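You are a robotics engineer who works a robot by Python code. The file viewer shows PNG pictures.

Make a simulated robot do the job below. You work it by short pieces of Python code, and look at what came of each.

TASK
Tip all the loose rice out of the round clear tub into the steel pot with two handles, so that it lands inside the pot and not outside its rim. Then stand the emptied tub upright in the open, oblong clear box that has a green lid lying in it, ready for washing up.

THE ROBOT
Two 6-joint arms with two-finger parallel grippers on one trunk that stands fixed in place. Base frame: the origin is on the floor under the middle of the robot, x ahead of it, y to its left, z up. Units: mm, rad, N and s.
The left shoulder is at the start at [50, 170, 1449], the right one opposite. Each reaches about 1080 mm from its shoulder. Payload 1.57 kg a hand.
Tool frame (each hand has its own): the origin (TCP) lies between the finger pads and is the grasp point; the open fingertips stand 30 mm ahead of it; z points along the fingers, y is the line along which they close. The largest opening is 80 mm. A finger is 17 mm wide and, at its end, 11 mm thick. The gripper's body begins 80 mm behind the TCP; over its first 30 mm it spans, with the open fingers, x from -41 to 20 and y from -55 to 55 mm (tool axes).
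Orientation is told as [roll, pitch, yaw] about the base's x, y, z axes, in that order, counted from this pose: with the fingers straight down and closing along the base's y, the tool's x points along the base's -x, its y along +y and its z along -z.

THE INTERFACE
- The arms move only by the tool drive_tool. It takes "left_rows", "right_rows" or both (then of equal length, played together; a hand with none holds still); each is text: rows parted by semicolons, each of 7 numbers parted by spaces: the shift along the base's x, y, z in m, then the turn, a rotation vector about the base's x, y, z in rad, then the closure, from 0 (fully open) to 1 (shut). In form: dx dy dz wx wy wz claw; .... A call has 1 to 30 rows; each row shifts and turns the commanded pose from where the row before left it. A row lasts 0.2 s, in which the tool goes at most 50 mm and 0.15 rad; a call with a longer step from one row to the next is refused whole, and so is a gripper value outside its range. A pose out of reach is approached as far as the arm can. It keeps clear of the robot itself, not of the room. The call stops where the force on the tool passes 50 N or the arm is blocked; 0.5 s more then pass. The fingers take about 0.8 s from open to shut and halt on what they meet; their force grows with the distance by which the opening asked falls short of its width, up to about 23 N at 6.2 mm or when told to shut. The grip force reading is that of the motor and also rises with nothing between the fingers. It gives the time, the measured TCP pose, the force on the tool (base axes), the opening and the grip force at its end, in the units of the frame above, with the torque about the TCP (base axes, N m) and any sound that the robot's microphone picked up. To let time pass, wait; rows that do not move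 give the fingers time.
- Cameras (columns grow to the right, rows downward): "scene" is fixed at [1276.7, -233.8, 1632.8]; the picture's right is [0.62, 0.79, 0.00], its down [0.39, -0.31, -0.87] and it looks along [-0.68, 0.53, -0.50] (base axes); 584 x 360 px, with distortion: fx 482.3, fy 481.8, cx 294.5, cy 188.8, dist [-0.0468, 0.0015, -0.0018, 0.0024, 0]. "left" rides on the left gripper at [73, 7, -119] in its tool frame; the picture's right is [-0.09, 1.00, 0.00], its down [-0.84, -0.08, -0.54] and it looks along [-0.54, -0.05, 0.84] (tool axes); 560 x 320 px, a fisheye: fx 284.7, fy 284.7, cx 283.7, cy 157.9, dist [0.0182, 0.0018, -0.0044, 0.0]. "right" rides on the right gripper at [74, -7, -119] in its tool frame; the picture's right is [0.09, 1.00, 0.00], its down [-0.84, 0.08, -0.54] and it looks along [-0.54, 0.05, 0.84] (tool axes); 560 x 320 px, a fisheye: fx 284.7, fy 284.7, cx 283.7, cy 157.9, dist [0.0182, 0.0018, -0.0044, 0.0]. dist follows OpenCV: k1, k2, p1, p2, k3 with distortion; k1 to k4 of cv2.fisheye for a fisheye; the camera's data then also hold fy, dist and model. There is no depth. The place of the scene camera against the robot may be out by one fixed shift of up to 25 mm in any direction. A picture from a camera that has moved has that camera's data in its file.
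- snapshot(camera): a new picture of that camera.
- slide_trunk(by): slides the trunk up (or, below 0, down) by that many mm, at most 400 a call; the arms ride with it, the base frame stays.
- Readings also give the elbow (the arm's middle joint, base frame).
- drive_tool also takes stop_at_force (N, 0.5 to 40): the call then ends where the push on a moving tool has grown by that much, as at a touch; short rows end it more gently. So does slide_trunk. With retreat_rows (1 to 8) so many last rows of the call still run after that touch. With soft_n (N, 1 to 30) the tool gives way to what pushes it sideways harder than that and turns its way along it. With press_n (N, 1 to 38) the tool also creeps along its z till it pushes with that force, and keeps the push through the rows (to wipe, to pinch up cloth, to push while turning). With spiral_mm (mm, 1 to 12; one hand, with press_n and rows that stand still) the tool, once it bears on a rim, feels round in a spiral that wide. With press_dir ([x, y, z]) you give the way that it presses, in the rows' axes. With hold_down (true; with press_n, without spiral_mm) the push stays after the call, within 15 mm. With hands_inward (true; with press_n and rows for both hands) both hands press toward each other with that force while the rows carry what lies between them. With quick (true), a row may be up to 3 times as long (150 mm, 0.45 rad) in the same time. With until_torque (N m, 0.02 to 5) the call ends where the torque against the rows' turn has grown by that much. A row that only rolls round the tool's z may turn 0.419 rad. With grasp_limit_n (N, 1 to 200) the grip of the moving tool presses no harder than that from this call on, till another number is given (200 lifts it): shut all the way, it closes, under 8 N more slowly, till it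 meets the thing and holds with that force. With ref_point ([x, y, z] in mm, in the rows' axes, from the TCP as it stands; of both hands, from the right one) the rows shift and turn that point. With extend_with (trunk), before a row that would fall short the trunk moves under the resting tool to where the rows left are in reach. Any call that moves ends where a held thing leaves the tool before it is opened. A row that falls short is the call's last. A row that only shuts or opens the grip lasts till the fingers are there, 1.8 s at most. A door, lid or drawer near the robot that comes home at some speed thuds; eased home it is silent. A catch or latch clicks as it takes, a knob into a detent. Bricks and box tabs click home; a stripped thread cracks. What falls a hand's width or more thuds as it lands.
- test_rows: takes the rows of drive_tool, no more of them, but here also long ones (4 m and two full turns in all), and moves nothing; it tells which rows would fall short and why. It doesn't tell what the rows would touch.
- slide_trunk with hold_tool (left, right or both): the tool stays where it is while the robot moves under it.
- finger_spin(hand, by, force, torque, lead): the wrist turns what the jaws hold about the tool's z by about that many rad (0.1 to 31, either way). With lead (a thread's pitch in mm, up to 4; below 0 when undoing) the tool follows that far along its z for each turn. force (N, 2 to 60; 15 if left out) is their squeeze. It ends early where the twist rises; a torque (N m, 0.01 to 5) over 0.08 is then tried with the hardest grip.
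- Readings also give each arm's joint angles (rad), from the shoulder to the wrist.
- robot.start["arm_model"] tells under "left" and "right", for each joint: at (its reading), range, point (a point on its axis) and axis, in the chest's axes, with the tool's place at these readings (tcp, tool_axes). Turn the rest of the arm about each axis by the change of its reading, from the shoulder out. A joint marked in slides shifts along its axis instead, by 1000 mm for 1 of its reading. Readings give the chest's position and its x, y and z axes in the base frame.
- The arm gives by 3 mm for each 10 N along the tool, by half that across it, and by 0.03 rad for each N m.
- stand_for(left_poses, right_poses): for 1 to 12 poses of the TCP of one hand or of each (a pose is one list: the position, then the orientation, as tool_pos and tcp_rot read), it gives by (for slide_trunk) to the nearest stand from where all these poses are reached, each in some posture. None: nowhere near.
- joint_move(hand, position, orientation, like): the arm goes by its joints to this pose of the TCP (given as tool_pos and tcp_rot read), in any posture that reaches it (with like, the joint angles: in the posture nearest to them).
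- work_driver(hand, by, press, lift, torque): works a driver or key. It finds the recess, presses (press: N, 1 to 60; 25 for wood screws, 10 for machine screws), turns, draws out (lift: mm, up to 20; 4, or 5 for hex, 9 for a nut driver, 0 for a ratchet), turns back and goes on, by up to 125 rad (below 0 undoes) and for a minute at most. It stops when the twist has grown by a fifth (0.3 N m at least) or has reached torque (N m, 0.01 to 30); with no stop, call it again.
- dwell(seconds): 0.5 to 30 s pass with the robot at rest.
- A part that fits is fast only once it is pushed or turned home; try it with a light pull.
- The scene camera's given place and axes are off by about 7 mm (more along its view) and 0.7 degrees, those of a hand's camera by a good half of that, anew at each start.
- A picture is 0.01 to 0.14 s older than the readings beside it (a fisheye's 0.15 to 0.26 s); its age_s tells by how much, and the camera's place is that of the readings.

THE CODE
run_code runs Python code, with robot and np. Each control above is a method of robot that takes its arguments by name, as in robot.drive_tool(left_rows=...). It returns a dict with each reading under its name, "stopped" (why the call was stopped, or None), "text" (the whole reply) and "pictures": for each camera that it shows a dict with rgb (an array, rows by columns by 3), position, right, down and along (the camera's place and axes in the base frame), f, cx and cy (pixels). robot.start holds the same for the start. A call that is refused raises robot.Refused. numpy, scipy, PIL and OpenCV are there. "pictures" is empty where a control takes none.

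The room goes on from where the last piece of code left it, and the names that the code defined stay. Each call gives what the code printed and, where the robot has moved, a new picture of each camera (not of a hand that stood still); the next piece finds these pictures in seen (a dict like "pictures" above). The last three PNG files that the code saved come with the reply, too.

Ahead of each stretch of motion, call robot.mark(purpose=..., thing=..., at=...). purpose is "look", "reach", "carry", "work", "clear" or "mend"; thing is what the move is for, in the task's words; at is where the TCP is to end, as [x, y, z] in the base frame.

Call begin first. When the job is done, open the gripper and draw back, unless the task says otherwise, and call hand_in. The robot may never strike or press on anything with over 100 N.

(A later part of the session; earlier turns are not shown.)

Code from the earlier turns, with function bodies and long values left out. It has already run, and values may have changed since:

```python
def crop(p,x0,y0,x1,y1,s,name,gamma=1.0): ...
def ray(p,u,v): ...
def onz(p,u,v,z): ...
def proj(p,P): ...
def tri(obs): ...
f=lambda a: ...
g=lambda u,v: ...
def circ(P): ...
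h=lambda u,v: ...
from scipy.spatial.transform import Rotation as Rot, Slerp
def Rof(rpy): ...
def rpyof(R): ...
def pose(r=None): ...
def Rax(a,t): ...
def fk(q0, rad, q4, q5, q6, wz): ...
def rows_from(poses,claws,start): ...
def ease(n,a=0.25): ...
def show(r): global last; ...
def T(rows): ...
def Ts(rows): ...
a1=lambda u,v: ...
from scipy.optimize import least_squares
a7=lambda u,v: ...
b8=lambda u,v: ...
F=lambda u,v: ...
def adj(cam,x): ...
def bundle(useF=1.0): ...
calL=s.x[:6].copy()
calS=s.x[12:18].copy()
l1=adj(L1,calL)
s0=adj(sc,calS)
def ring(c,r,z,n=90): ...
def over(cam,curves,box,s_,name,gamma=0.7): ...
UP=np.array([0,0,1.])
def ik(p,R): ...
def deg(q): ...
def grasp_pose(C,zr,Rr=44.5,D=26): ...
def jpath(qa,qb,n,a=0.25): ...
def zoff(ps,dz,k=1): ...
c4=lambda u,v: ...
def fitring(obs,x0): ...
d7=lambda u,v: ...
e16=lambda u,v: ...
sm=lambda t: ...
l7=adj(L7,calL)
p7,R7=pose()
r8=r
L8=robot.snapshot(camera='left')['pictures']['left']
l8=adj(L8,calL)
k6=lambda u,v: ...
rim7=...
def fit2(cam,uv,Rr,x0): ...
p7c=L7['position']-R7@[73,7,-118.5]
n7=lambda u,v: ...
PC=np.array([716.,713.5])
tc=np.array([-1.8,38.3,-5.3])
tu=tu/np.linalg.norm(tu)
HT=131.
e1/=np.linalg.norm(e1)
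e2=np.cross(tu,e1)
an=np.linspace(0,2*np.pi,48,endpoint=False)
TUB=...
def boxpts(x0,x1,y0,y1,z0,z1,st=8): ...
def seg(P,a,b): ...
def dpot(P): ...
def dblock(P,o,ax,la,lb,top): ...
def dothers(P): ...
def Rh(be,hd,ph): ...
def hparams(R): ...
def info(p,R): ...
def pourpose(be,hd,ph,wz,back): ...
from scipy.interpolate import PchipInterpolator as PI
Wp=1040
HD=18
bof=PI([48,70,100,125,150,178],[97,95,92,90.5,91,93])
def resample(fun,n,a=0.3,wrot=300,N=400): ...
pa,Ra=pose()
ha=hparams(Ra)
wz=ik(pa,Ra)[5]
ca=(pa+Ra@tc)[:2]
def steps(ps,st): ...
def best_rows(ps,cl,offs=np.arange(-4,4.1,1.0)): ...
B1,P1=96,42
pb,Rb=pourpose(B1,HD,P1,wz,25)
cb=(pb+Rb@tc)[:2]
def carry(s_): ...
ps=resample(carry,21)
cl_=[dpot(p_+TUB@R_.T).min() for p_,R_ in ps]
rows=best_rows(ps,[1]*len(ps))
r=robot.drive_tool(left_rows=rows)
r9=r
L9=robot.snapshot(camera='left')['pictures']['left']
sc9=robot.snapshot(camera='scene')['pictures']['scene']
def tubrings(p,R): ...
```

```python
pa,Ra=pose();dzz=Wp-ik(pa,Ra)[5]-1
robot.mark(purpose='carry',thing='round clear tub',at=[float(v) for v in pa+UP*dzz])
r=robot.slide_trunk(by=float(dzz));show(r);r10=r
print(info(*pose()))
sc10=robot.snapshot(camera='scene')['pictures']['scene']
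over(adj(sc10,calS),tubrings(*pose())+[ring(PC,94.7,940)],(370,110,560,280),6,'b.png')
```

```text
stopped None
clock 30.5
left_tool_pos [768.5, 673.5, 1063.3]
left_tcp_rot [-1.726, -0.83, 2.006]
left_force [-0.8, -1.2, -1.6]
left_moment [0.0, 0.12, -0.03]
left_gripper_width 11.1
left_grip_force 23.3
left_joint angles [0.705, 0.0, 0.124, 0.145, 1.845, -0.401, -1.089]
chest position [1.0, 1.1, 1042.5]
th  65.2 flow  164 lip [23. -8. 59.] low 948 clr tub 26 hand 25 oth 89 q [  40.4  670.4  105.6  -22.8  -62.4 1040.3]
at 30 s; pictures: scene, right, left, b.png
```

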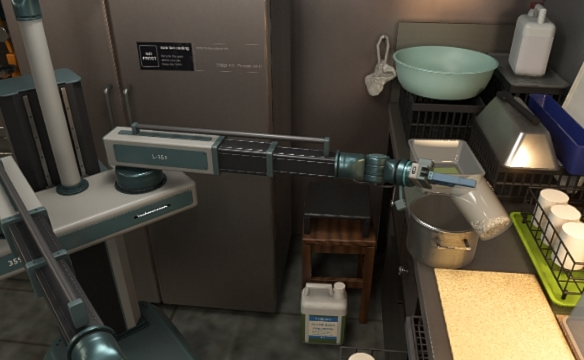

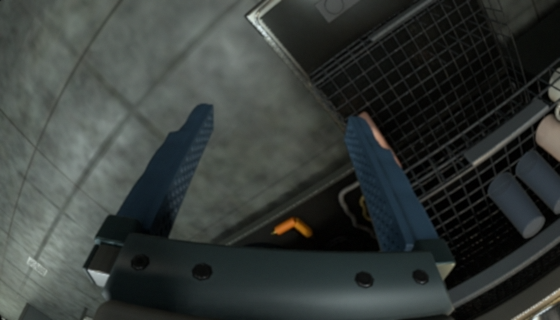

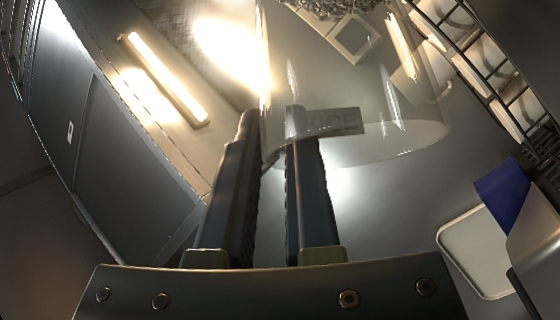

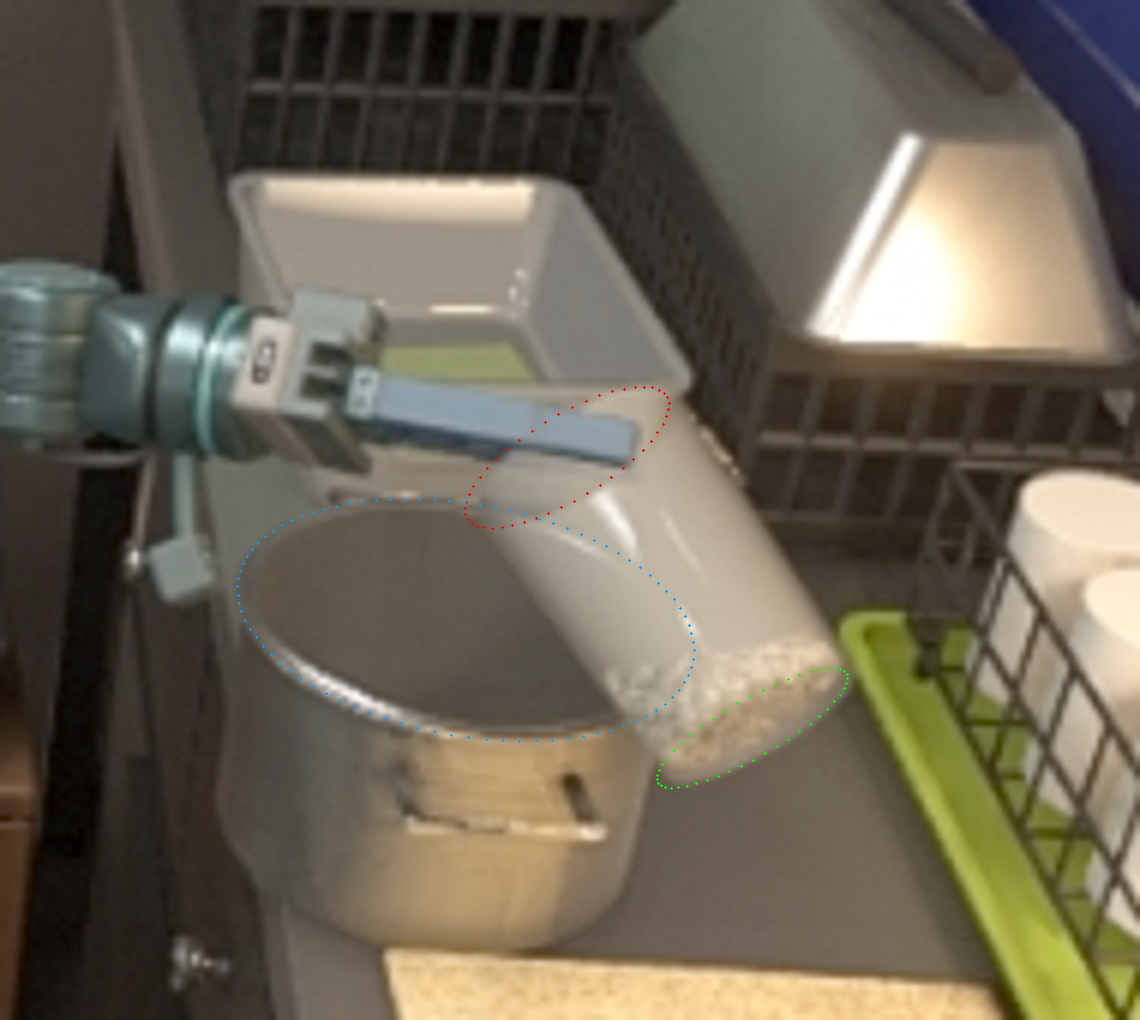

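```python
pa,Ra=pose();ha=hparams(Ra);wz=ik(pa,Ra)[5];print(ha,wz)
bof=PI([ha[2],70,100,125,150,178],[ha[0],94,91,90,91,93])
def pourpath(phs,back=25):
    pa,Ra=pose();ha=hparams(Ra);wz=ik(pa,Ra)[5]
    p0_,R0__=pourpose(float(bof(ha[2])),HD,ha[2],wz,back)
    dp=pa-p0_;dr=Rot.from_matrix(Ra@R0__.T).as_rotvec();out=[]
    for i,ph in enumerate(phs):
        k=max(0,1-(i+1)/6);p_,R_=pourpose(float(bof(ph)),HD,ph,wz,back)
        R_=Rot.from_rotvec(k*dr).as_matrix()@R_;p_=p_+k*dp;p_[2]=wz+220*R_[2,2];out.append((p_,R_))
    return out
v=np.array([1.5,3.5,5,5.5,5.5,5.5,5.5,5,4.5,4,3.5,3.2,3,2.8,2.6,2.4,2,1]);phs=ha[2]+np.cumsum(v)/v.sum()*(108-ha[2])
ps=pourpath(phs)
for q in ps[::3]+ps[-1:]: print(info(*q))
rows=best_rows(ps,[1]*len(ps))
robot.mark(purpose='work',thing='rice from the round clear tub into the steel pot',at=[float(v) for v in ps[-1][0]])
r=robot.drive_tool(left_rows=rows);show(r);r11=r
print(info(*pose()))
sc11=robot.snapshot(camera='scene')['pictures']['scene'];L11=robot.snapshot(camera='left')['pictures']['left']
over(adj(sc11,calS),tubrings(*pose())+[ring(PC,94.7,940)],(370,110,560,280),6,'b.png')
crop(L11,150,0,560,220,3,'a.png',0.7)
```

```text
[95.99 18.35 42.1 ] 1040.3488979950037
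th  66.0 flow  164 lip [23. -8. 57.] low 948 clr tub 26 hand 28 oth 90 q [  40.4  670.2  105.3  -22.9  -60.6 1040.3]
th  73.7 flow  158 lip [ 23. -10.  45.] low 953 clr tub 27 hand 47 oth 103 q [  41.3  667.2  102.5  -23.7  -43.9 1040.3]
th  83.8 flow  154 lip [ 22. -11.  34.] low 964 clr tub 28 hand 48 oth 116 q [  42.6  666.7   98.6  -24.9  -23.8 1040.3]
th  92.2 flow  153 lip [ 22. -11.  26.] low 965 clr tub 30 hand 49 oth 123 q [  43.8  668.3   94.8  -25.9   -6.8 1040.3]
th  98.4 flow  153 lip [ 22. -11.  23.] low 962 clr tub 33 hand 43 oth 127 q [  44.7  670.2   92.6  -26.7    4.9 1040.3]
th 103.5 flow  154 lip [ 23. -11.  23.] low 962 clr tub 38 hand 37 oth 131 q [  45.4  671.9   91.6  -27.4   13.6 1040.3]
th 105.4 flow  155 lip [ 23. -11.  23.] low 962 clr tub 40 hand 36 oth 132 q [  45.6  672.5   91.2  -27.6   16.9 1040.3]
window [-3.0, -2.0, -1.0, 0.0, 1.0, 2.0, 3.0]
stopped None
clock 34.8
left_tool_pos [731.1, 719.1, 1043.8]
left_tcp_rot [-1.582, 0.316, 1.885]
left_force [0.0, 0.4, -0.9]
left_moment [0.06, 0.09, 0.03]
left_gripper_width 11.1
left_grip_force 23.1
left_joint angles [0.796, 0.0, 0.126, 0.145, 1.602, -0.476, 0.288]
chest position [1.0, 1.2, 1042.4]
th 105.6 flow  155 lip [ 24. -11.  24.] low 963 clr tub 41 hand 37 oth 131 q [  45.5  673.3   91.3  -27.3   16.9 1041.5]
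at 36 s; pictures: scene, left, b.png, a.png
```

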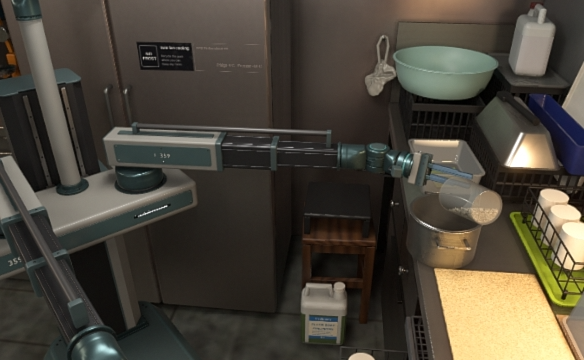

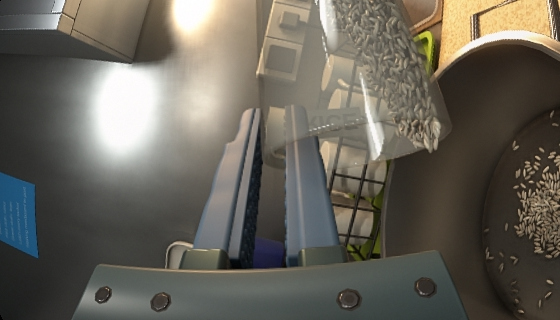

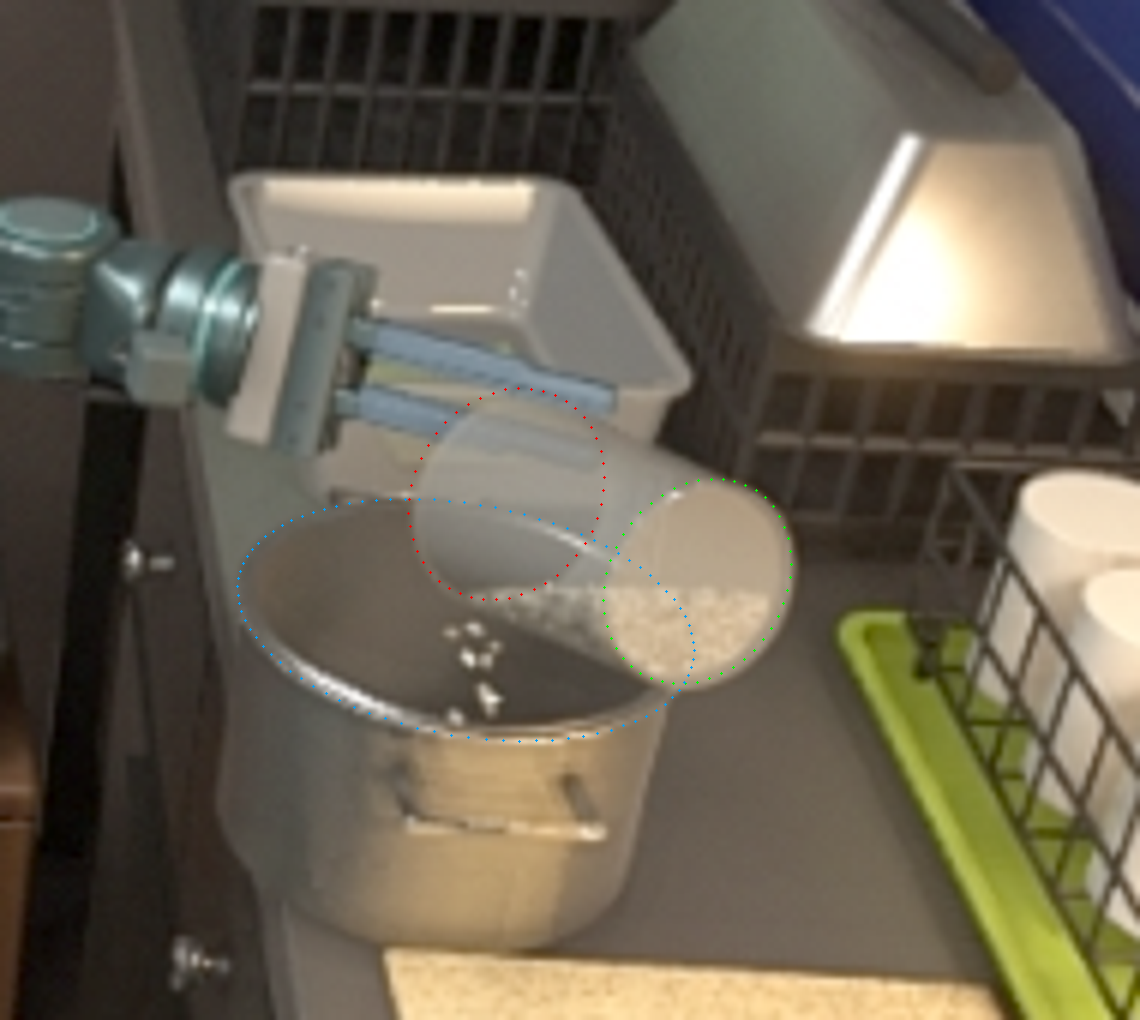

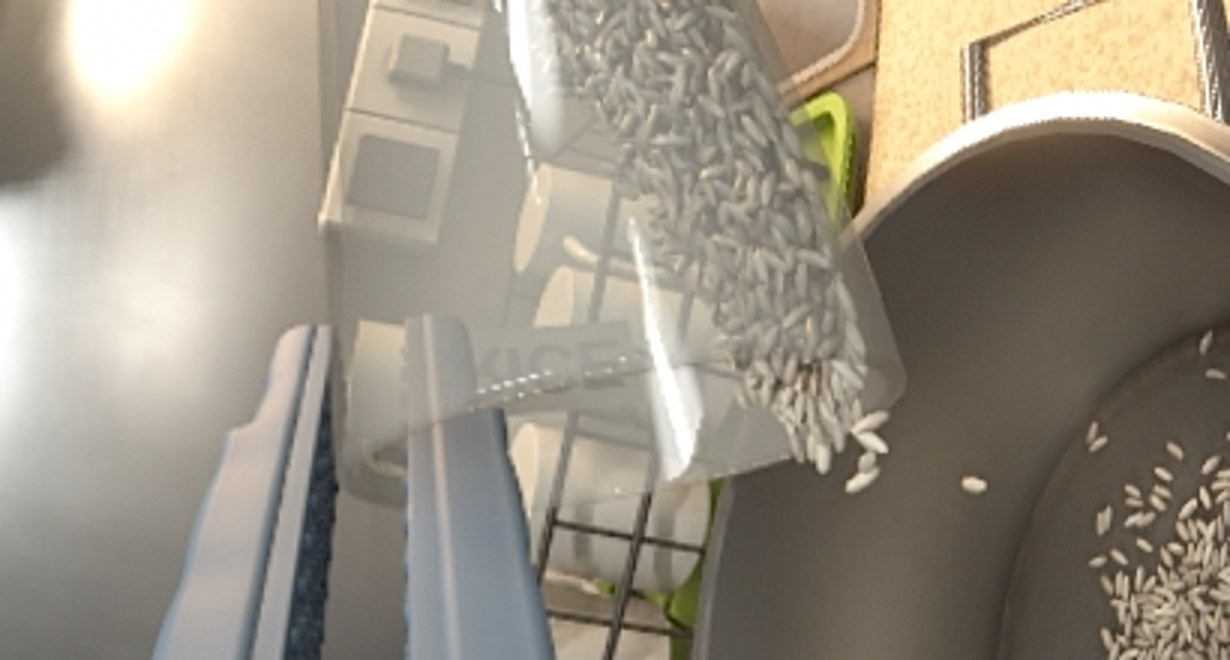

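```python
ha=hparams(pose()[1])
v=np.array([1,1.5]+[1.9]*12+[2.2,2.6,3,3.5,4,4.5,5,5,5,4.5,3,1.5]);phs=ha[2]+np.cumsum(v)/v.sum()*(176-ha[2])
ps=pourpath(phs);ps=ps+[ps[-1]]*4
for q in ps[::4]+ps[-1:]: print(info(*q))
rows=best_rows(ps,[1]*len(ps))
robot.mark(purpose='work',thing='rice from the round clear tub into the steel pot',at=[float(v) for v in ps[-1][0]])
r=robot.drive_tool(left_rows=rows);show(r);r12=r
print(info(*pose()))
sc12=robot.snapshot(camera='scene')['pictures']['scene'];L12=robot.snapshot(camera='left')['pictures']['left']
over(adj(sc12,calS),tubrings(*pose())+[ring(PC,94.7,940)],(370,110,560,280),6,'b.png')
crop(L12,0,0,560,320,3,'a.png',0.7)
```

```text
th 106.2 flow  155 lip [ 24. -11.  24.] low 964 clr tub 42 hand 36 oth 132 q [  45.6  673.3   91.2  -27.4   18.  1041.5]
th 110.6 flow  157 lip [ 23. -10.  26.] low 965 clr tub 47 hand 33 oth 136 q [  46.3  674.3   90.4  -28.3   25.8 1041.5]
th 115.3 flow  159 lip [23. -9. 29.] low 968 clr tub 54 hand 31 oth 141 q [  46.9  675.5   90.   -28.9   33.6 1041.5]
th 119.9 flow  162 lip [24. -8. 34.] low 973 clr tub 61 hand 31 oth 146 q [  47.5  676.5   90.2  -29.5   40.9 1041.5]
th 125.4 flow  167 lip [24. -5. 42.] low 981 clr tub 70 hand 34 oth 152 q [  48.1  677.1   91.   -30.1   49.8 1041.5]
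th 133.3 flow  179 lip [25. -0. 58.] low 998 clr tub 84 hand 43 oth 143 q [  48.8  677.    92.8  -30.9   65.  1041.5]
th 137.7 flow  196 lip [24.  7. 77.] low 1016 clr tub 98 hand 58 oth 136 q [  49.1  676.    95.2  -31.2   80.1 1041.5]
th 137.9 flow  197 lip [24.  8. 78.] low 1017 clr tub 99 hand 60 oth 136 q [  49.1  675.9   95.5  -31.2   81.3 1041.5]
th 137.9 flow  197 lip [24.  8. 78.] low 1017 clr tub 99 hand 60 oth 136 q [  49.1  675.9   95.5  -31.2   81.3 1041.5]
window [-3.0, -2.0, -1.0, 0.0, 1.0, 2.0]
stopped None
clock 44.2
left_tool_pos [700.1, 748.8, 1052.8]
left_tcp_rot [-2.202, 1.485, 1.26]
left_force [-0.2, 0.0, -0.5]
left_moment [0.02, 0.03, -0.03]
left_gripper_width 10.8
left_grip_force 23.1
left_joint angles [0.859, 0.0, 0.127, 0.145, 1.672, -0.543, 1.414]
chest position [0.9, 1.2, 1042.4]
th 138.0 flow  198 lip [22.  8. 79.] low 1018 clr tub 100 hand 61 oth 136 q [  49.1  674.2   95.6  -31.    81.2 1041.7]
at 44 s; pictures: scene, left, b.png, a.png
```

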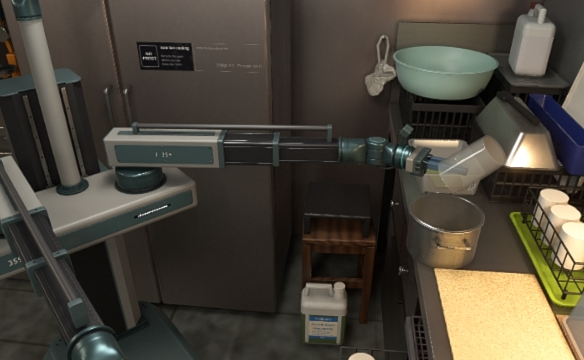

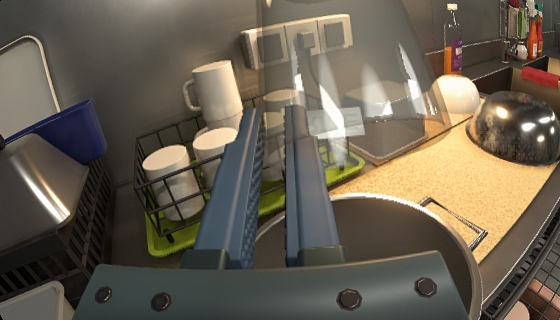

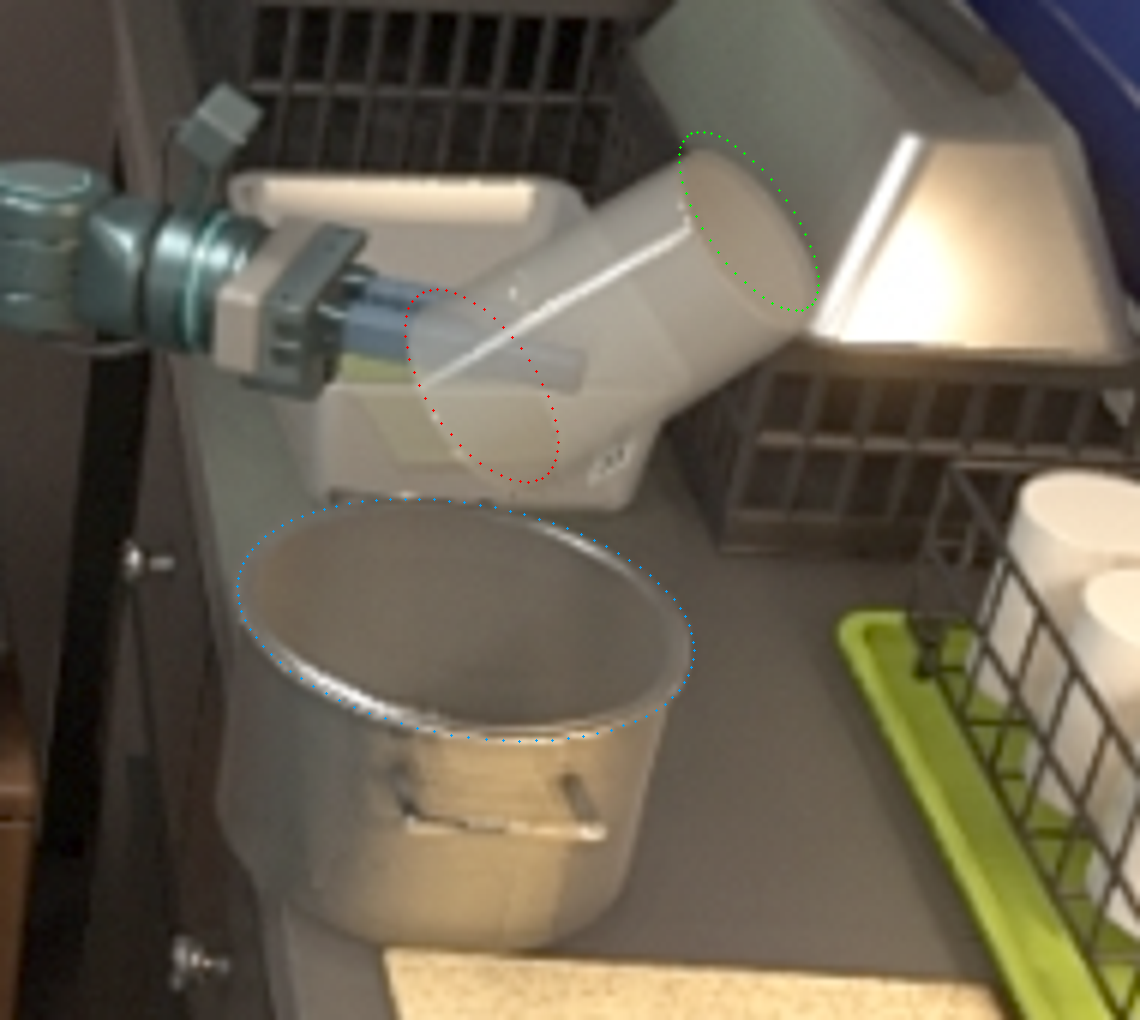

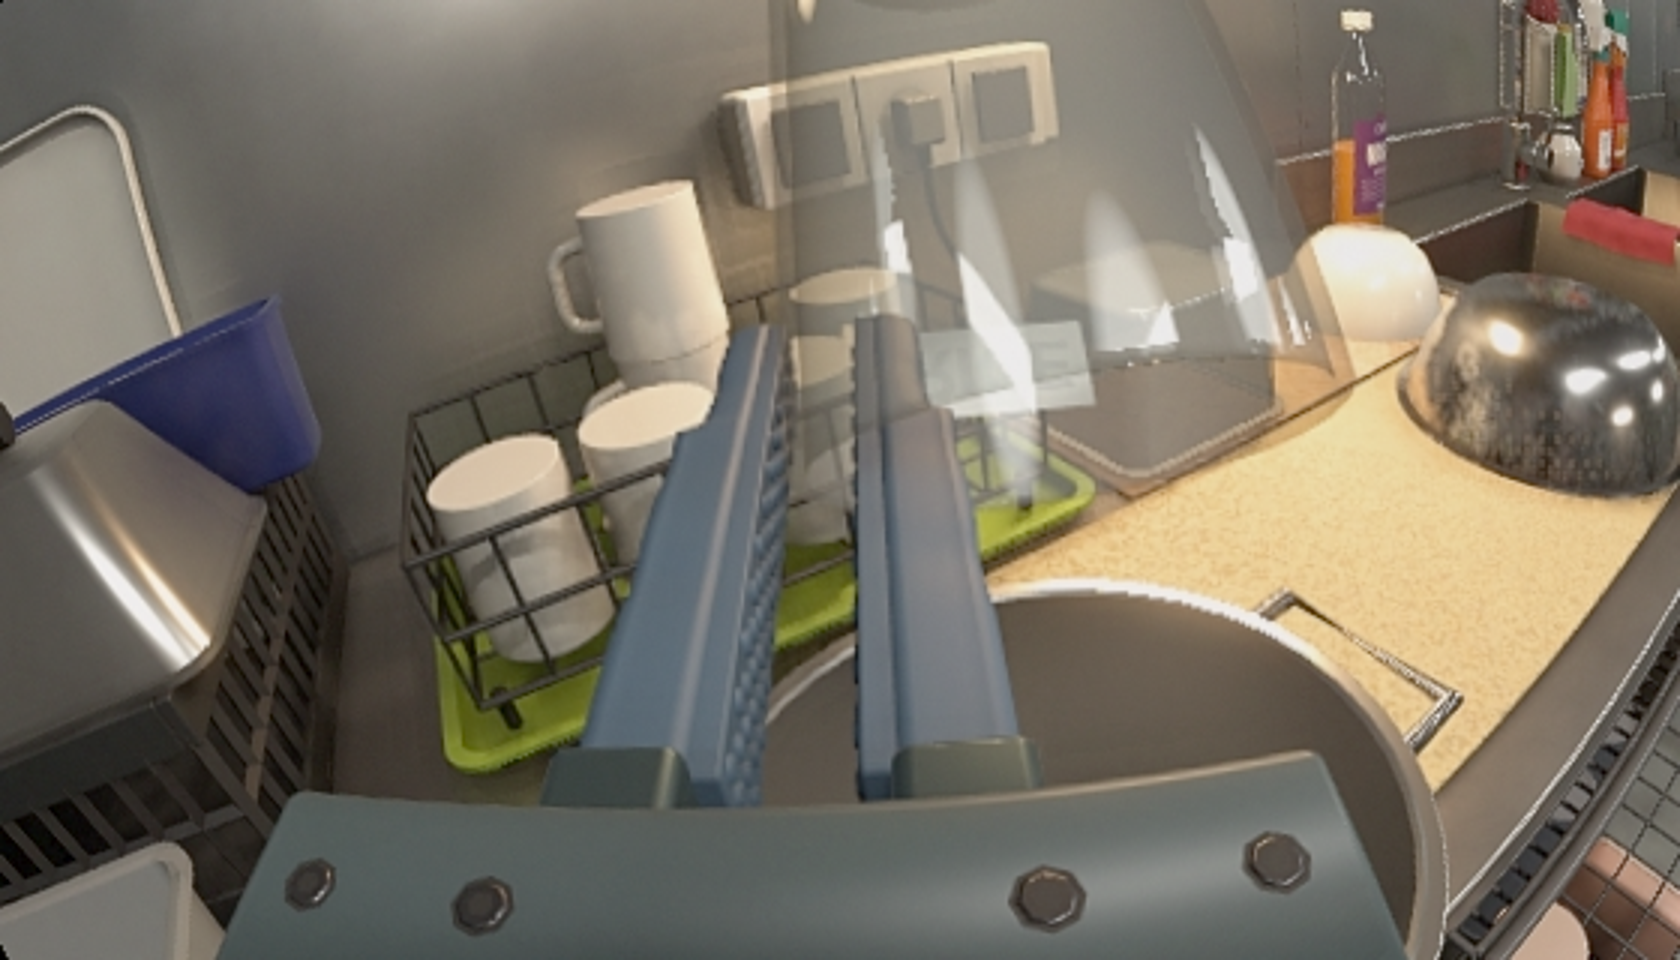

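```python
s9=adj(sc9,calS);s12=adj(sc12,calS);l12=adj(L12,calL)
q6=lambda u,v:(370+(u+.5)/6-.5,100+(v+.5)/6-.5)
print(tri([(s9,*q6(333,408)),(l1,*b8(638,295))]),tri([(s9,*q6(510,402)),(l1,*b8(665,630))]))
for z in (826,832,838):
    c_=[onz(s9,*q6(*q),z) for q in [(333,408),(510,402),(592,522),(400,527)]];print(z,np.array(c_)[:,:2].tolist(),np.mean(c_,0))
print('basin',circ([onz(s0,f(a),f(b),1060) for a,b in [(1180,168),(1300,138),(1430,150),(1495,190),(1400,225),(1270,215)]])[:2])
crop(sc12,410,125,520,205,12,'a.png',0.7)
crop(L12,230,0,470,200,6,'b.png',0.8)
crop(sc9,410,135,490,200,14,'c.png',0.7)
```

```text
(array([ 417.67, 1026.96,  840.48]), [array([-0.3,  0.1]), array([0.1, 0.4])]) (array([ 475.16, 1117.67,  837.89]), [array([-0.1,  0. ]), array([0. , 0.1])])
826 [[401.8162180320883, 1051.7920424605009], [462.87348932826455, 1138.6952131695946], [575.3185134646956, 1054.2135740782214], [512.1729186814571, 968.3555292685289]] [ 488.05 1053.26  826.  ]
832 [[408.47413237222656, 1041.9944342819012], [469.0678768743828, 1128.2378645988379], [580.6592552380007, 1044.3975824251631], [517.9930411163118, 959.1913437543076]] [ 494.05 1043.46  832.  ]
838 [[415.13204671236497, 1032.1968261033016], [475.26226442050097, 1117.7805160280814], [585.9999970113058, 1034.5815907721048], [523.8131635511664, 950.027158240086]] [ 500.05 1033.65  838.  ]
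basin (array([  90.32, 1540.03]), np.float64(225.34213982185994))
at 44 s; pictures: a.png, b.png, c.png
```

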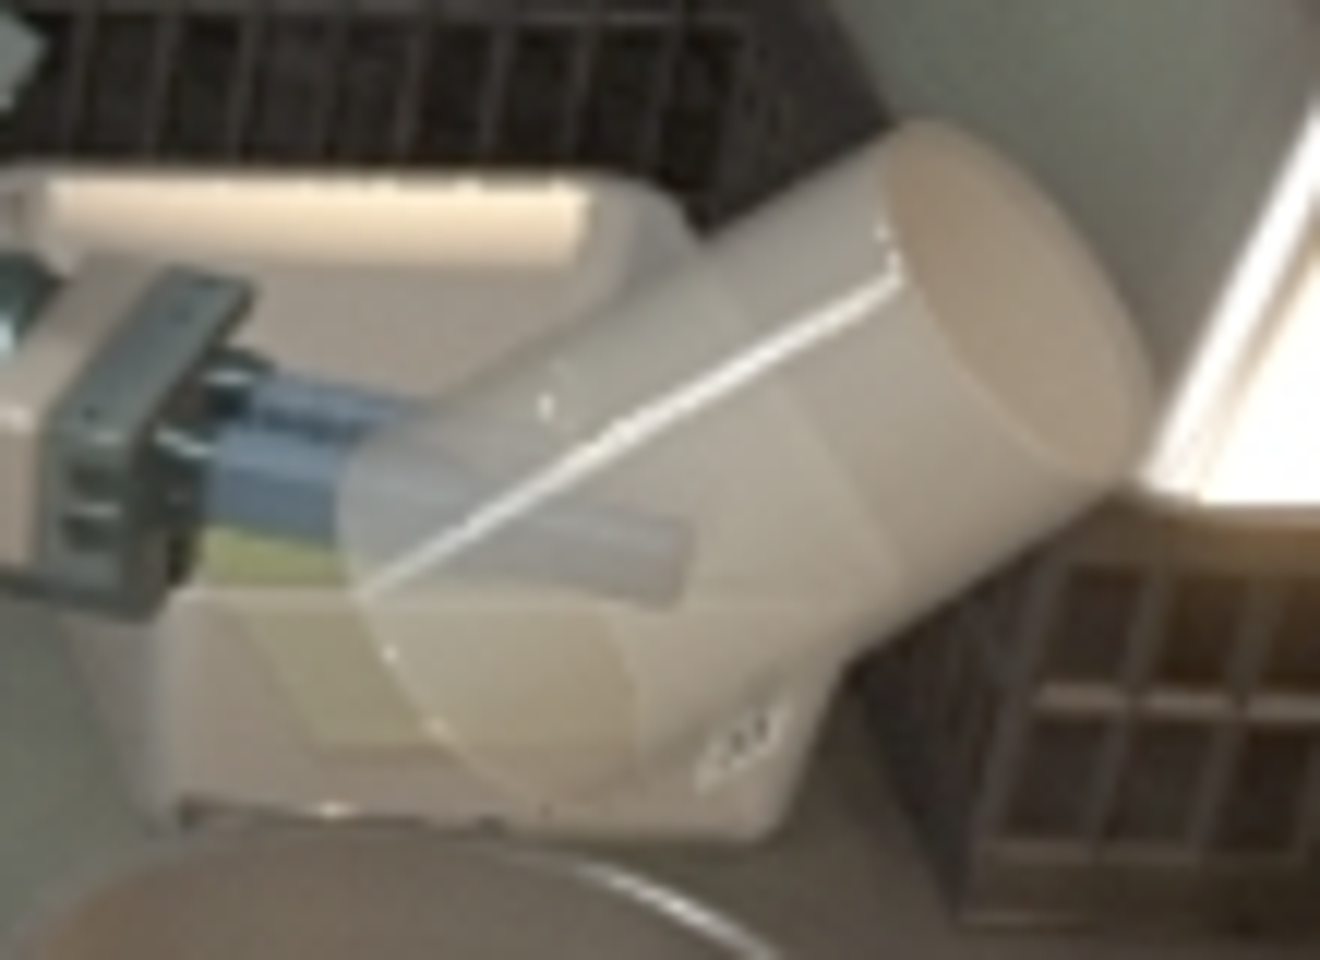

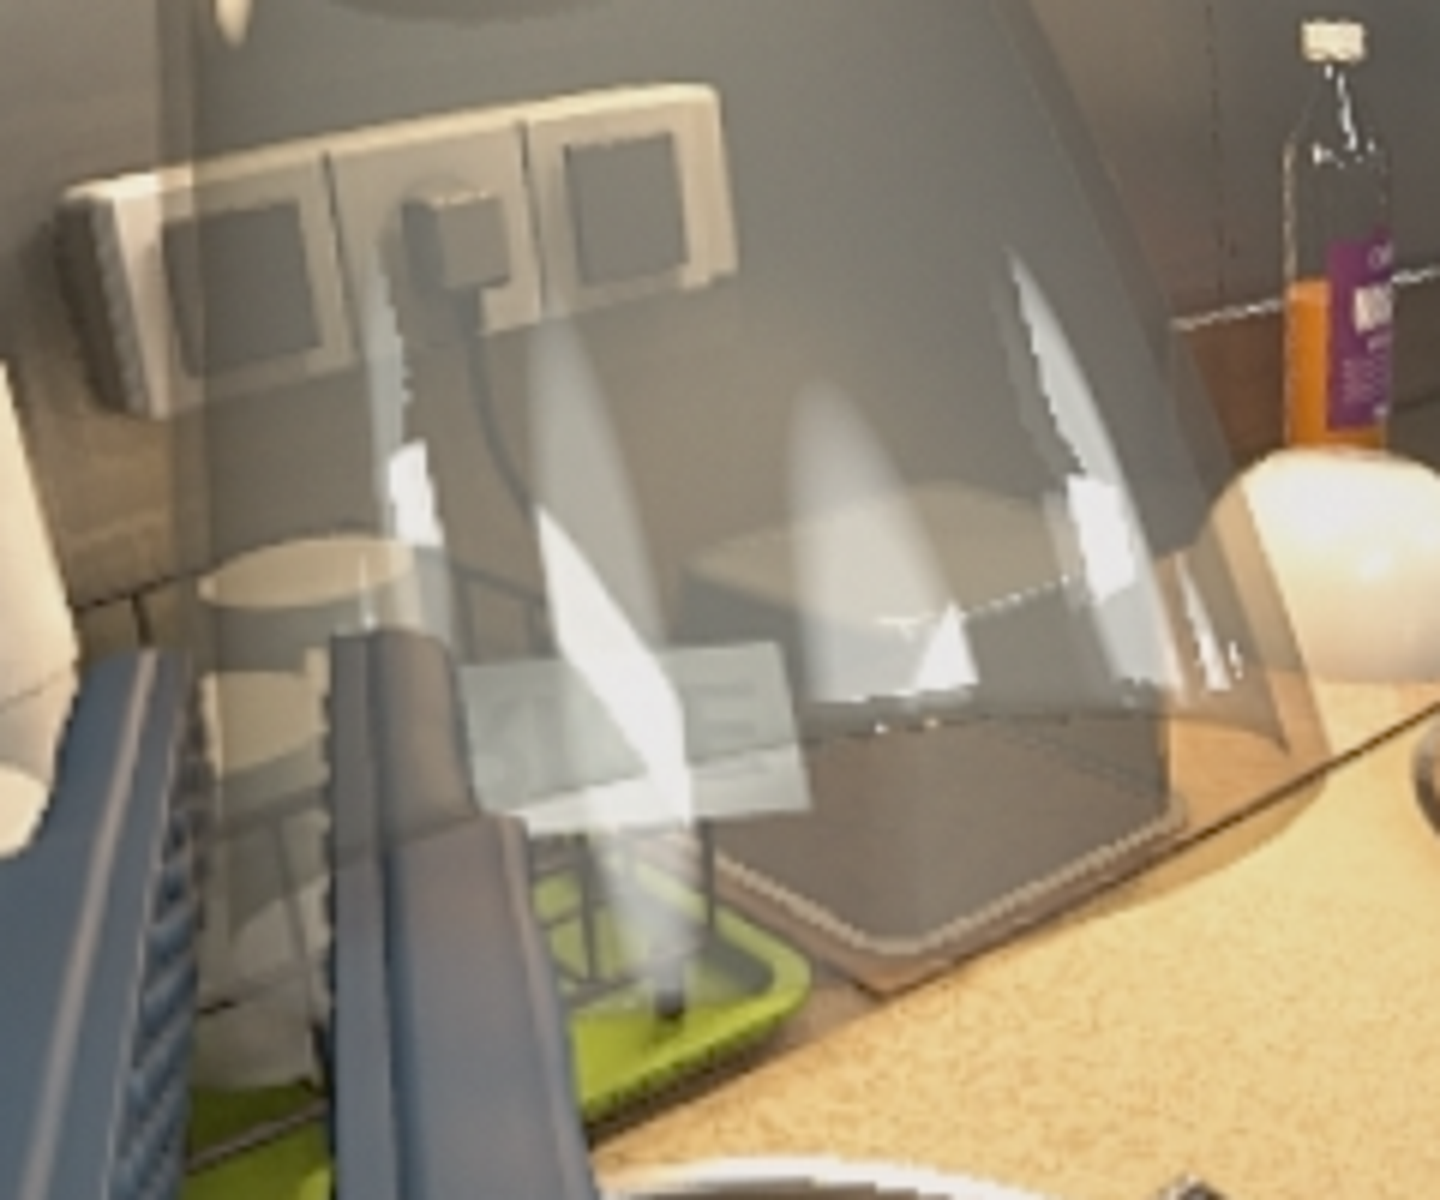

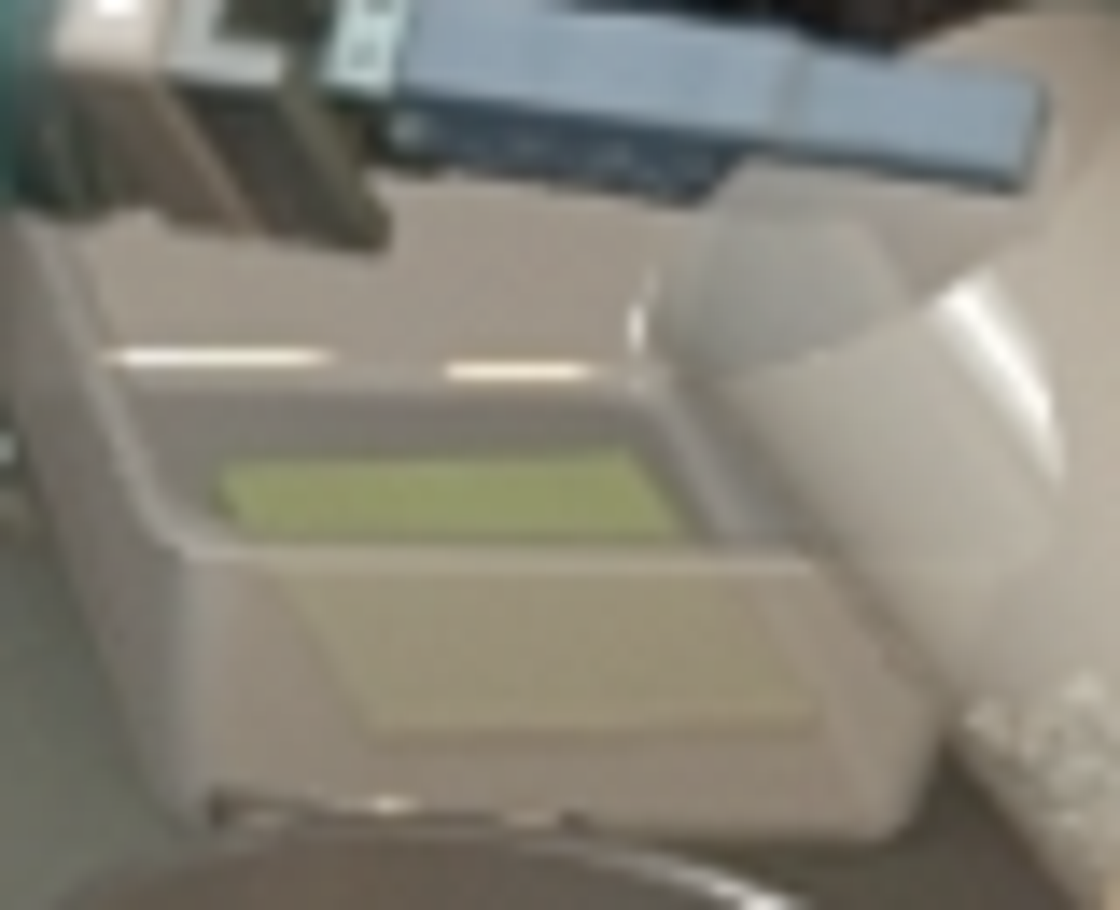

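```python
def rings_t(c,u,p,R,hh,rr,n=360):
    a_=np.cross(u,[0,1,0]);a_/=np.linalg.norm(a_);b_=np.cross(u,a_);t=np.linspace(0,2*np.pi,n)
    return p+(c-u*hh+rr*(np.outer(np.cos(t),a_)+np.outer(np.sin(t),b_)))@R.T
def dcurve(C2,q):
    A=C2[:-1];D=C2[1:]-A;t=np.clip(((q-A)*D).sum(1)/((D*D).sum(1)+1e-12),0,1);E=q-A-t[:,None]*D;i=np.argmin((E*E).sum(1))
    return np.sign(D[i,0]*E[i,1]-D[i,1]*E[i,0])*np.hypot(*E[i])
z12=lambda u,v:(410+(u+.5)/12-.5,125+(v+.5)/12-.5)
w6=lambda u,v:(370+(u+.5)/6-.5,110+(v+.5)/6-.5)
s11=adj(sc11,calS)
obs=[(s12,pose(r12),'b',[z12(*q) for q in [(885,160),(925,118),(1000,150),(1090,250),(1150,370),(1148,450),(1090,482),(1010,430),(935,335),(890,230)]],1),
(s12,pose(r12),'r',[z12(*q) for q in [(335,500),(355,585),(390,655),(437,725),(540,805),(640,740),(630,680)]],1),
(s9,pose(r9),'b',[q6(*q) for q in [(918,515),(880,565),(815,608),(750,630),(718,615)]],1),
(s11,pose(r11),'b',[w6(*q) for q in [(675,493),(740,480),(795,540),(780,640),(700,690),(625,660),(603,590)]],1),
(l7,(p7c,R7),'r',[k6(*q) for q in rim7],0.7)]
def res(x):
    u=np.array([-0.707+x[3],0.04+x[4],-0.707-x[3]]);u/=np.linalg.norm(u);out=[]
    for cam,(p,R),w,uv,wt in obs:
        C2=proj(cam,rings_t(x[:3],u,p,R,x[5] if w=='b' else 0,x[6] if w=='b' else x[7]))
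        if cam['model']!='fisheye': C2=C2+x[8:10]
        out+=[wt*dcurve(C2,np.array(q)) for q in uv]
    return np.r_[out,x[8:10]/1.5,(x[7]-44.8)]
s_=least_squares(res,np.r_[tc,0,0,131,39.5,45,0,0],loss='soft_l1');x=s_.x;print(x,np.round(s_.fun,1))
tu2=np.array([-0.707+x[3],0.04+x[4],-0.707-x[3]]);tu2/=np.linalg.norm(tu2);tc2=x[:3];print(tu2*100,np.degrees(np.arccos(tu2@tu)))
p8,R8=pose(r8)
over(l8,[rings_t(tc2,tu2,L8['position']-R8@[73,7,-118.5],R8,hh,x[7]+(x[6]-x[7])*hh/x[5],150) for hh in (0,30,60,90,x[5])],(230,0,470,200),6,'a.png',0.6)
```

```text
[ -3.76  38.91  -2.52   0.01   0.01 128.48  40.86  45.14  -0.43   1.  ] [ 0.4  0.2  0.1  0.1  0.1  0.9 -0.  -0.2 -0.2  0.1 -0.3  0.   0.2 -0.1
 -0.2 -0.   0.3 -0.1 -0.6 -0.4  0.3  0.6 -0.2 -0.6  0.  -0.6  0.3  0.4
 -0.9 -0.1  0.4 -0.4  0.   0.4 -0.   0.2  0.2 -0.5 -0.5  0.6  0.8 -0.1
 -0.8 -0.6  0.1  0.2 -0.3  0.7  0.3]
[-69.61   4.57 -71.65] 0.8696621804345612
at 44 s; pictures: a.png
```

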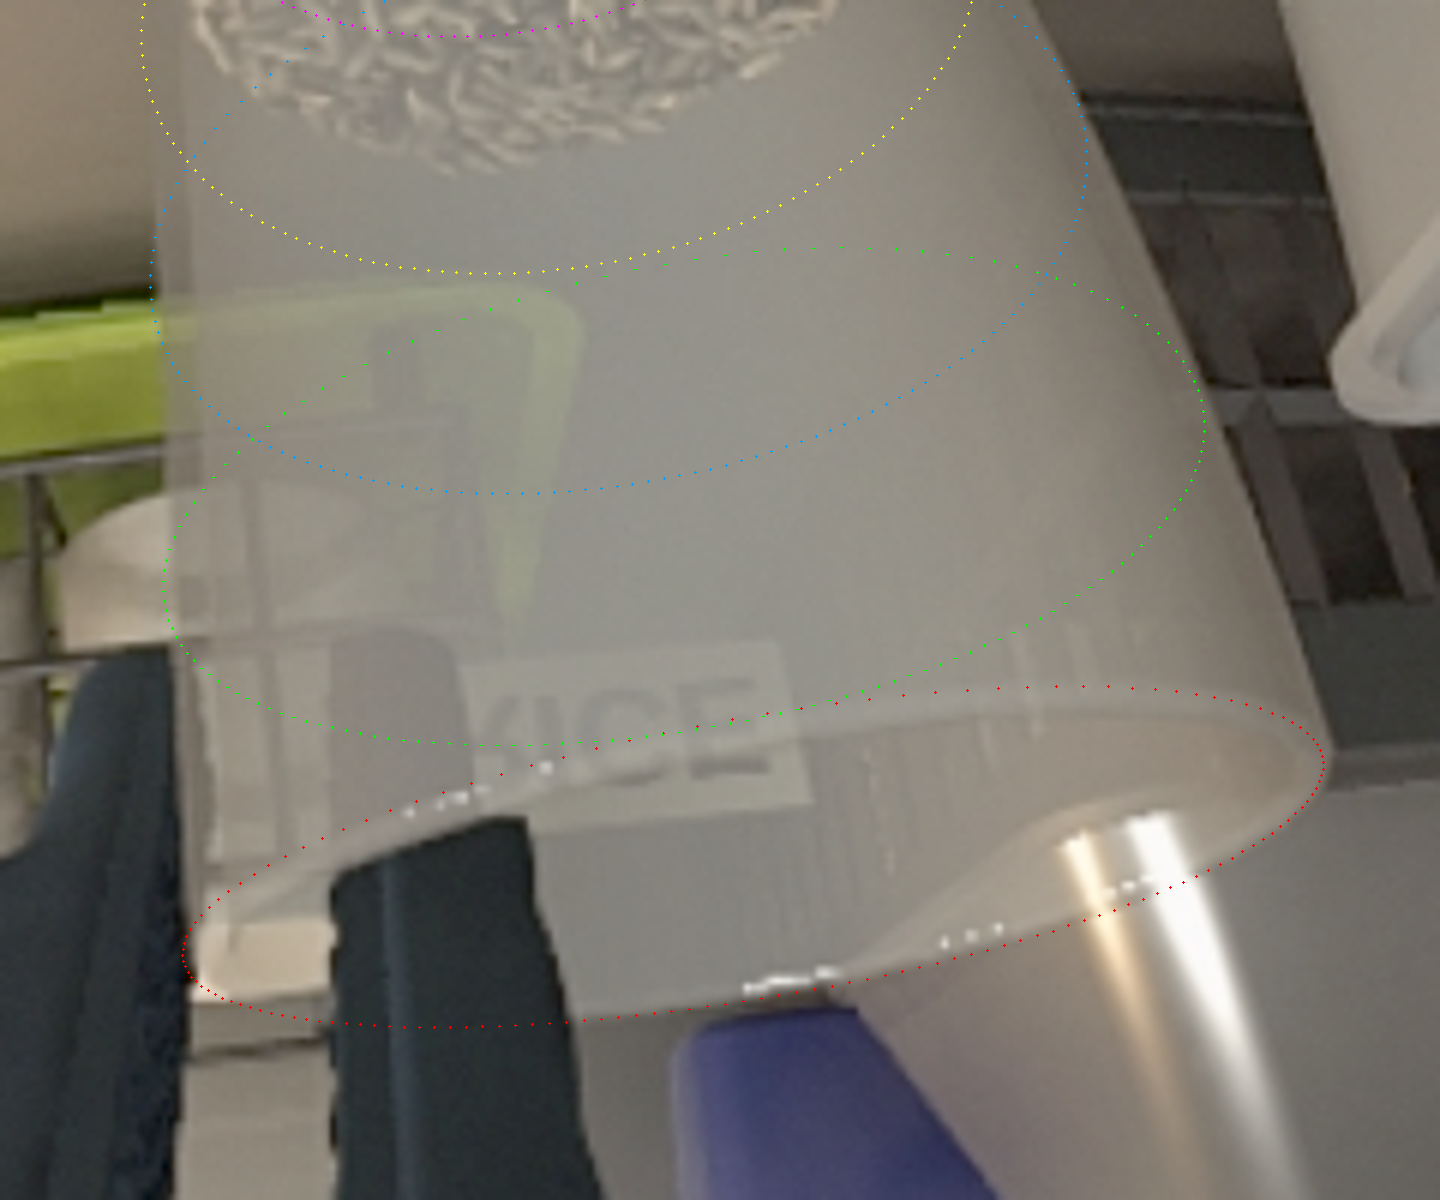

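```python
tu=(tu+2*tu2)/np.linalg.norm(tu+2*tu2);tc=tc2.copy();HT=129.5
e1=np.cross(tu,[0,1,0]);e1/=np.linalg.norm(e1);e2=np.cross(tu,e1)
TUB=np.array([tc-tu*hh+(45-4.5*hh/HT)*(np.cos(a)*e1+np.sin(a)*e2) for hh in np.linspace(0,HT,27) for a in an]+[tc-tu*HT+rr*(np.cos(a)*e1+np.sin(a)*e2) for rr in (0,13,26) for a in an])
LC=np.array([499.,1034.])
def upright(hd):
    R=Rh(45,hd,0);u=R@tu;ax=np.cross(u,UP);return Rax(ax/np.linalg.norm(ax),np.arccos(u[2]))@R
WZ2=1220.
Rb=upright(58);hb=hparams(Rb);print(hb)
pa,Ra=pose();ha=hparams(Ra);ha[2]%=360;ca=(pa+Ra@tc)[:2];print(ha)
def back(s_,wz=WZ2):
    ph=ha[2]+(hb[2]-ha[2])*s_
    be=ha[0]+(hb[0]-ha[0])*(0.5*s_+0.5*s_**2)
    k=sm(s_);hd=ha[1]+(hb[1]-ha[1])*(0.3*k+0.7*s_**2)
    R=Rh(be,hd,ph);c=ca+(LC-ca)*k
    return np.r_[c-(R@tc)[:2],wz+220*R[2,2]],R
ps=resample(back,30,a=0.17,wrot=1500)
for q in ps[::2]+ps[-1:]: print(info(*q))
print(steps(ps,back(0)))
```

```text
[44.52 60.6  -3.66]
[ 92.9   18.26 176.03]
th 137.3 flow  197 lip [ 25.   8. 254.] low 1193 clr tub 260 hand 238 oth 276 q [  49.1  674.1   95.5  -31.    80.7 1220. ]
th 136.2 flow  192 lip [ 24.   6. 247.] low 1186 clr tub 254 hand 231 oth 276 q [  49.1  673.7   94.   -30.9   76.4 1220. ]
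th 132.3 flow  182 lip [ 18.   7. 231.] low 1171 clr tub 240 hand 220 oth 272 q [  49.5  673.5   90.7  -30.6   68.2 1220. ]
th 124.9 flow  174 lip [  2.  21. 211.] low 1150 clr tub 218 hand 207 oth 256 q [  50.4  674.7   86.   -30.3   58.3 1220. ]
th 115.6 flow  169 lip [-20.  45. 191.] low 1130 clr tub 193 hand 201 oth 240 q [  51.7  677.9   80.6  -29.9   49.1 1220. ]
th 105.0 flow  166 lip [-48.  77. 172.] low 1112 clr tub 172 hand 204 oth 206 q [  53.2  683.7   74.3  -29.5   40.8 1220. ]
th  93.6 flow  165 lip [-79. 114. 157.] low 1096 clr tub 160 hand 212 oth 168 q [  54.8  692.5   67.1  -29.1   33.4 1220. ]
th  81.6 flow  166 lip [-113.  153.  144.] low 1069 clr tub 131 hand 209 oth 134 q [  56.4  704.6   58.7  -28.8   27.1 1220. ]
th  69.1 flow  168 lip [-147.  193.  136.] low 1033 clr tub 112 hand 202 oth 98 q [  57.8  719.7   49.1  -28.8   22.  1220. ]
th  56.2 flow  170 lip [-180.  231.  130.] low 1001 clr tub 109 hand 192 oth 64 q [  59.   737.6   38.7  -29.6   17.9 1220. ]
th  43.0 flow  173 lip [-210.  265.  128.] low 975 clr tub 124 hand 192 oth 36 q [  60.   757.3   27.8  -31.3   14.1 1220. ]
th  29.6 flow  175 lip [-235.  292.  128.] low 957 clr tub 152 hand 198 oth 39 q [  60.6  777.5   17.5  -34.2   10.1 1220. ]
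th  16.1 flow  178 lip [-253.  312.  129.] low 945 clr tub 183 hand 203 oth 27 q [  60.8  796.7    8.3  -38.5    5.  1220. ]
th   5.7 flow  180 lip [-260.  319.  129.] low 941 clr tub 203 hand 211 oth 23 q [  60.5  809.7    2.4  -42.7    0.  1220. ]
th   0.6 flow  180 lip [-261.  320.  129.] low 940 clr tub 211 hand 215 oth 22 q [  60.2  815.3   -0.1  -45.2   -2.7 1220. ]
th   0.0 flow  337 lip [-217.  320.  129.] low 940 clr tub 212 hand 216 oth 22 q [  60.2  815.9   -0.4  -45.5   -3.1 1220. ]
(np.float64(20.057869667076684), 0.12405199537524361)
at 44 s; pictures: none, as the robot has not moved
```

```python
robot.mark(purpose='carry',thing='emptied tub',at=[float(v) for v in ps[-1][0]])
r=robot.slide_trunk(by=float(WZ2-ik(pa,Ra)[5]));show(r)
L13=robot.snapshot(camera='left')['pictures']['left'];sc13=robot.snapshot(camera='scene')['pictures']['scene']
pa,Ra=pose();ha=hparams(Ra);ha[2]%=360;ca=(pa+Ra@tc)[:2];wz=ik(pa,Ra)[5]
ps=resample(lambda s_:back(s_,wz),30,a=0.17,wrot=1500)
rows=best_rows(ps,[1]*len(ps))
assert rows
r=robot.drive_tool(left_rows=rows);show(r);r14=r
print(info(*pose()))
sc14=robot.snapshot(camera='scene')['pictures']['scene'];L14=robot.snapshot(camera='left')['pictures']['left']
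LID=np.array([[415,1032],[475,1118],[586,1035],[524,950],[415,1032]],float)
lidc=np.vstack([np.c_[np.linspace(LID[i],LID[i+1],25),np.full(25,838)] for i in range(4)])
over(adj(sc14,calS),tubrings(*pose())+[lidc,ring((pose()[0]+pose()[1]@(tc-HT*tu))[:2],40.5,838)],(385,70,515,210),8,'b.png')
over(adj(L14,calL),tubrings(*pose())+[lidc],(0,0,560,320),3,'a.png')
crop(L13,0,0,560,320,3,'c.png',0.7)
```

```text
stopped None
clock 46.7
left_tool_pos [700.1, 748.0, 1229.6]
left_tcp_rot [-2.207, 1.483, 1.253]
left_force [0.4, 0.4, 0.3]
left_moment [0.04, 0.08, -0.01]
left_gripper_width 10.8
left_grip_force 23.7
left_joint angles [0.859, 0.0, 0.127, 0.145, 1.674, -0.545, 1.412]
chest position [3.0, 1.3, 1218.9]
window [-3.0, -2.0, -1.0, 0.0, 1.0]
stopped None
clock 53.3
left_tool_pos [530.5, 1013.9, 1062.2]
left_tcp_rot [0.069, -0.773, 0.968]
left_force [-0.1, -0.3, -1.2]
left_moment [-0.04, -0.02, 0.0]
left_gripper_width 10.8
left_grip_force 22.9
left_joint angles [1.052, 0.0, 0.199, 0.215, -0.01, -0.792, -0.054]
chest position [2.6, 0.1, 1219.9]
th   0.3 flow  349 lip [-175.  313.  128.] low 939 clr tub 213 hand 216 oth 21 q [  60.2  816.8   -0.9  -45.6   -2.7 1219.3]
at 53 s; pictures: scene, right, left, b.png, a.png, c.png
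```

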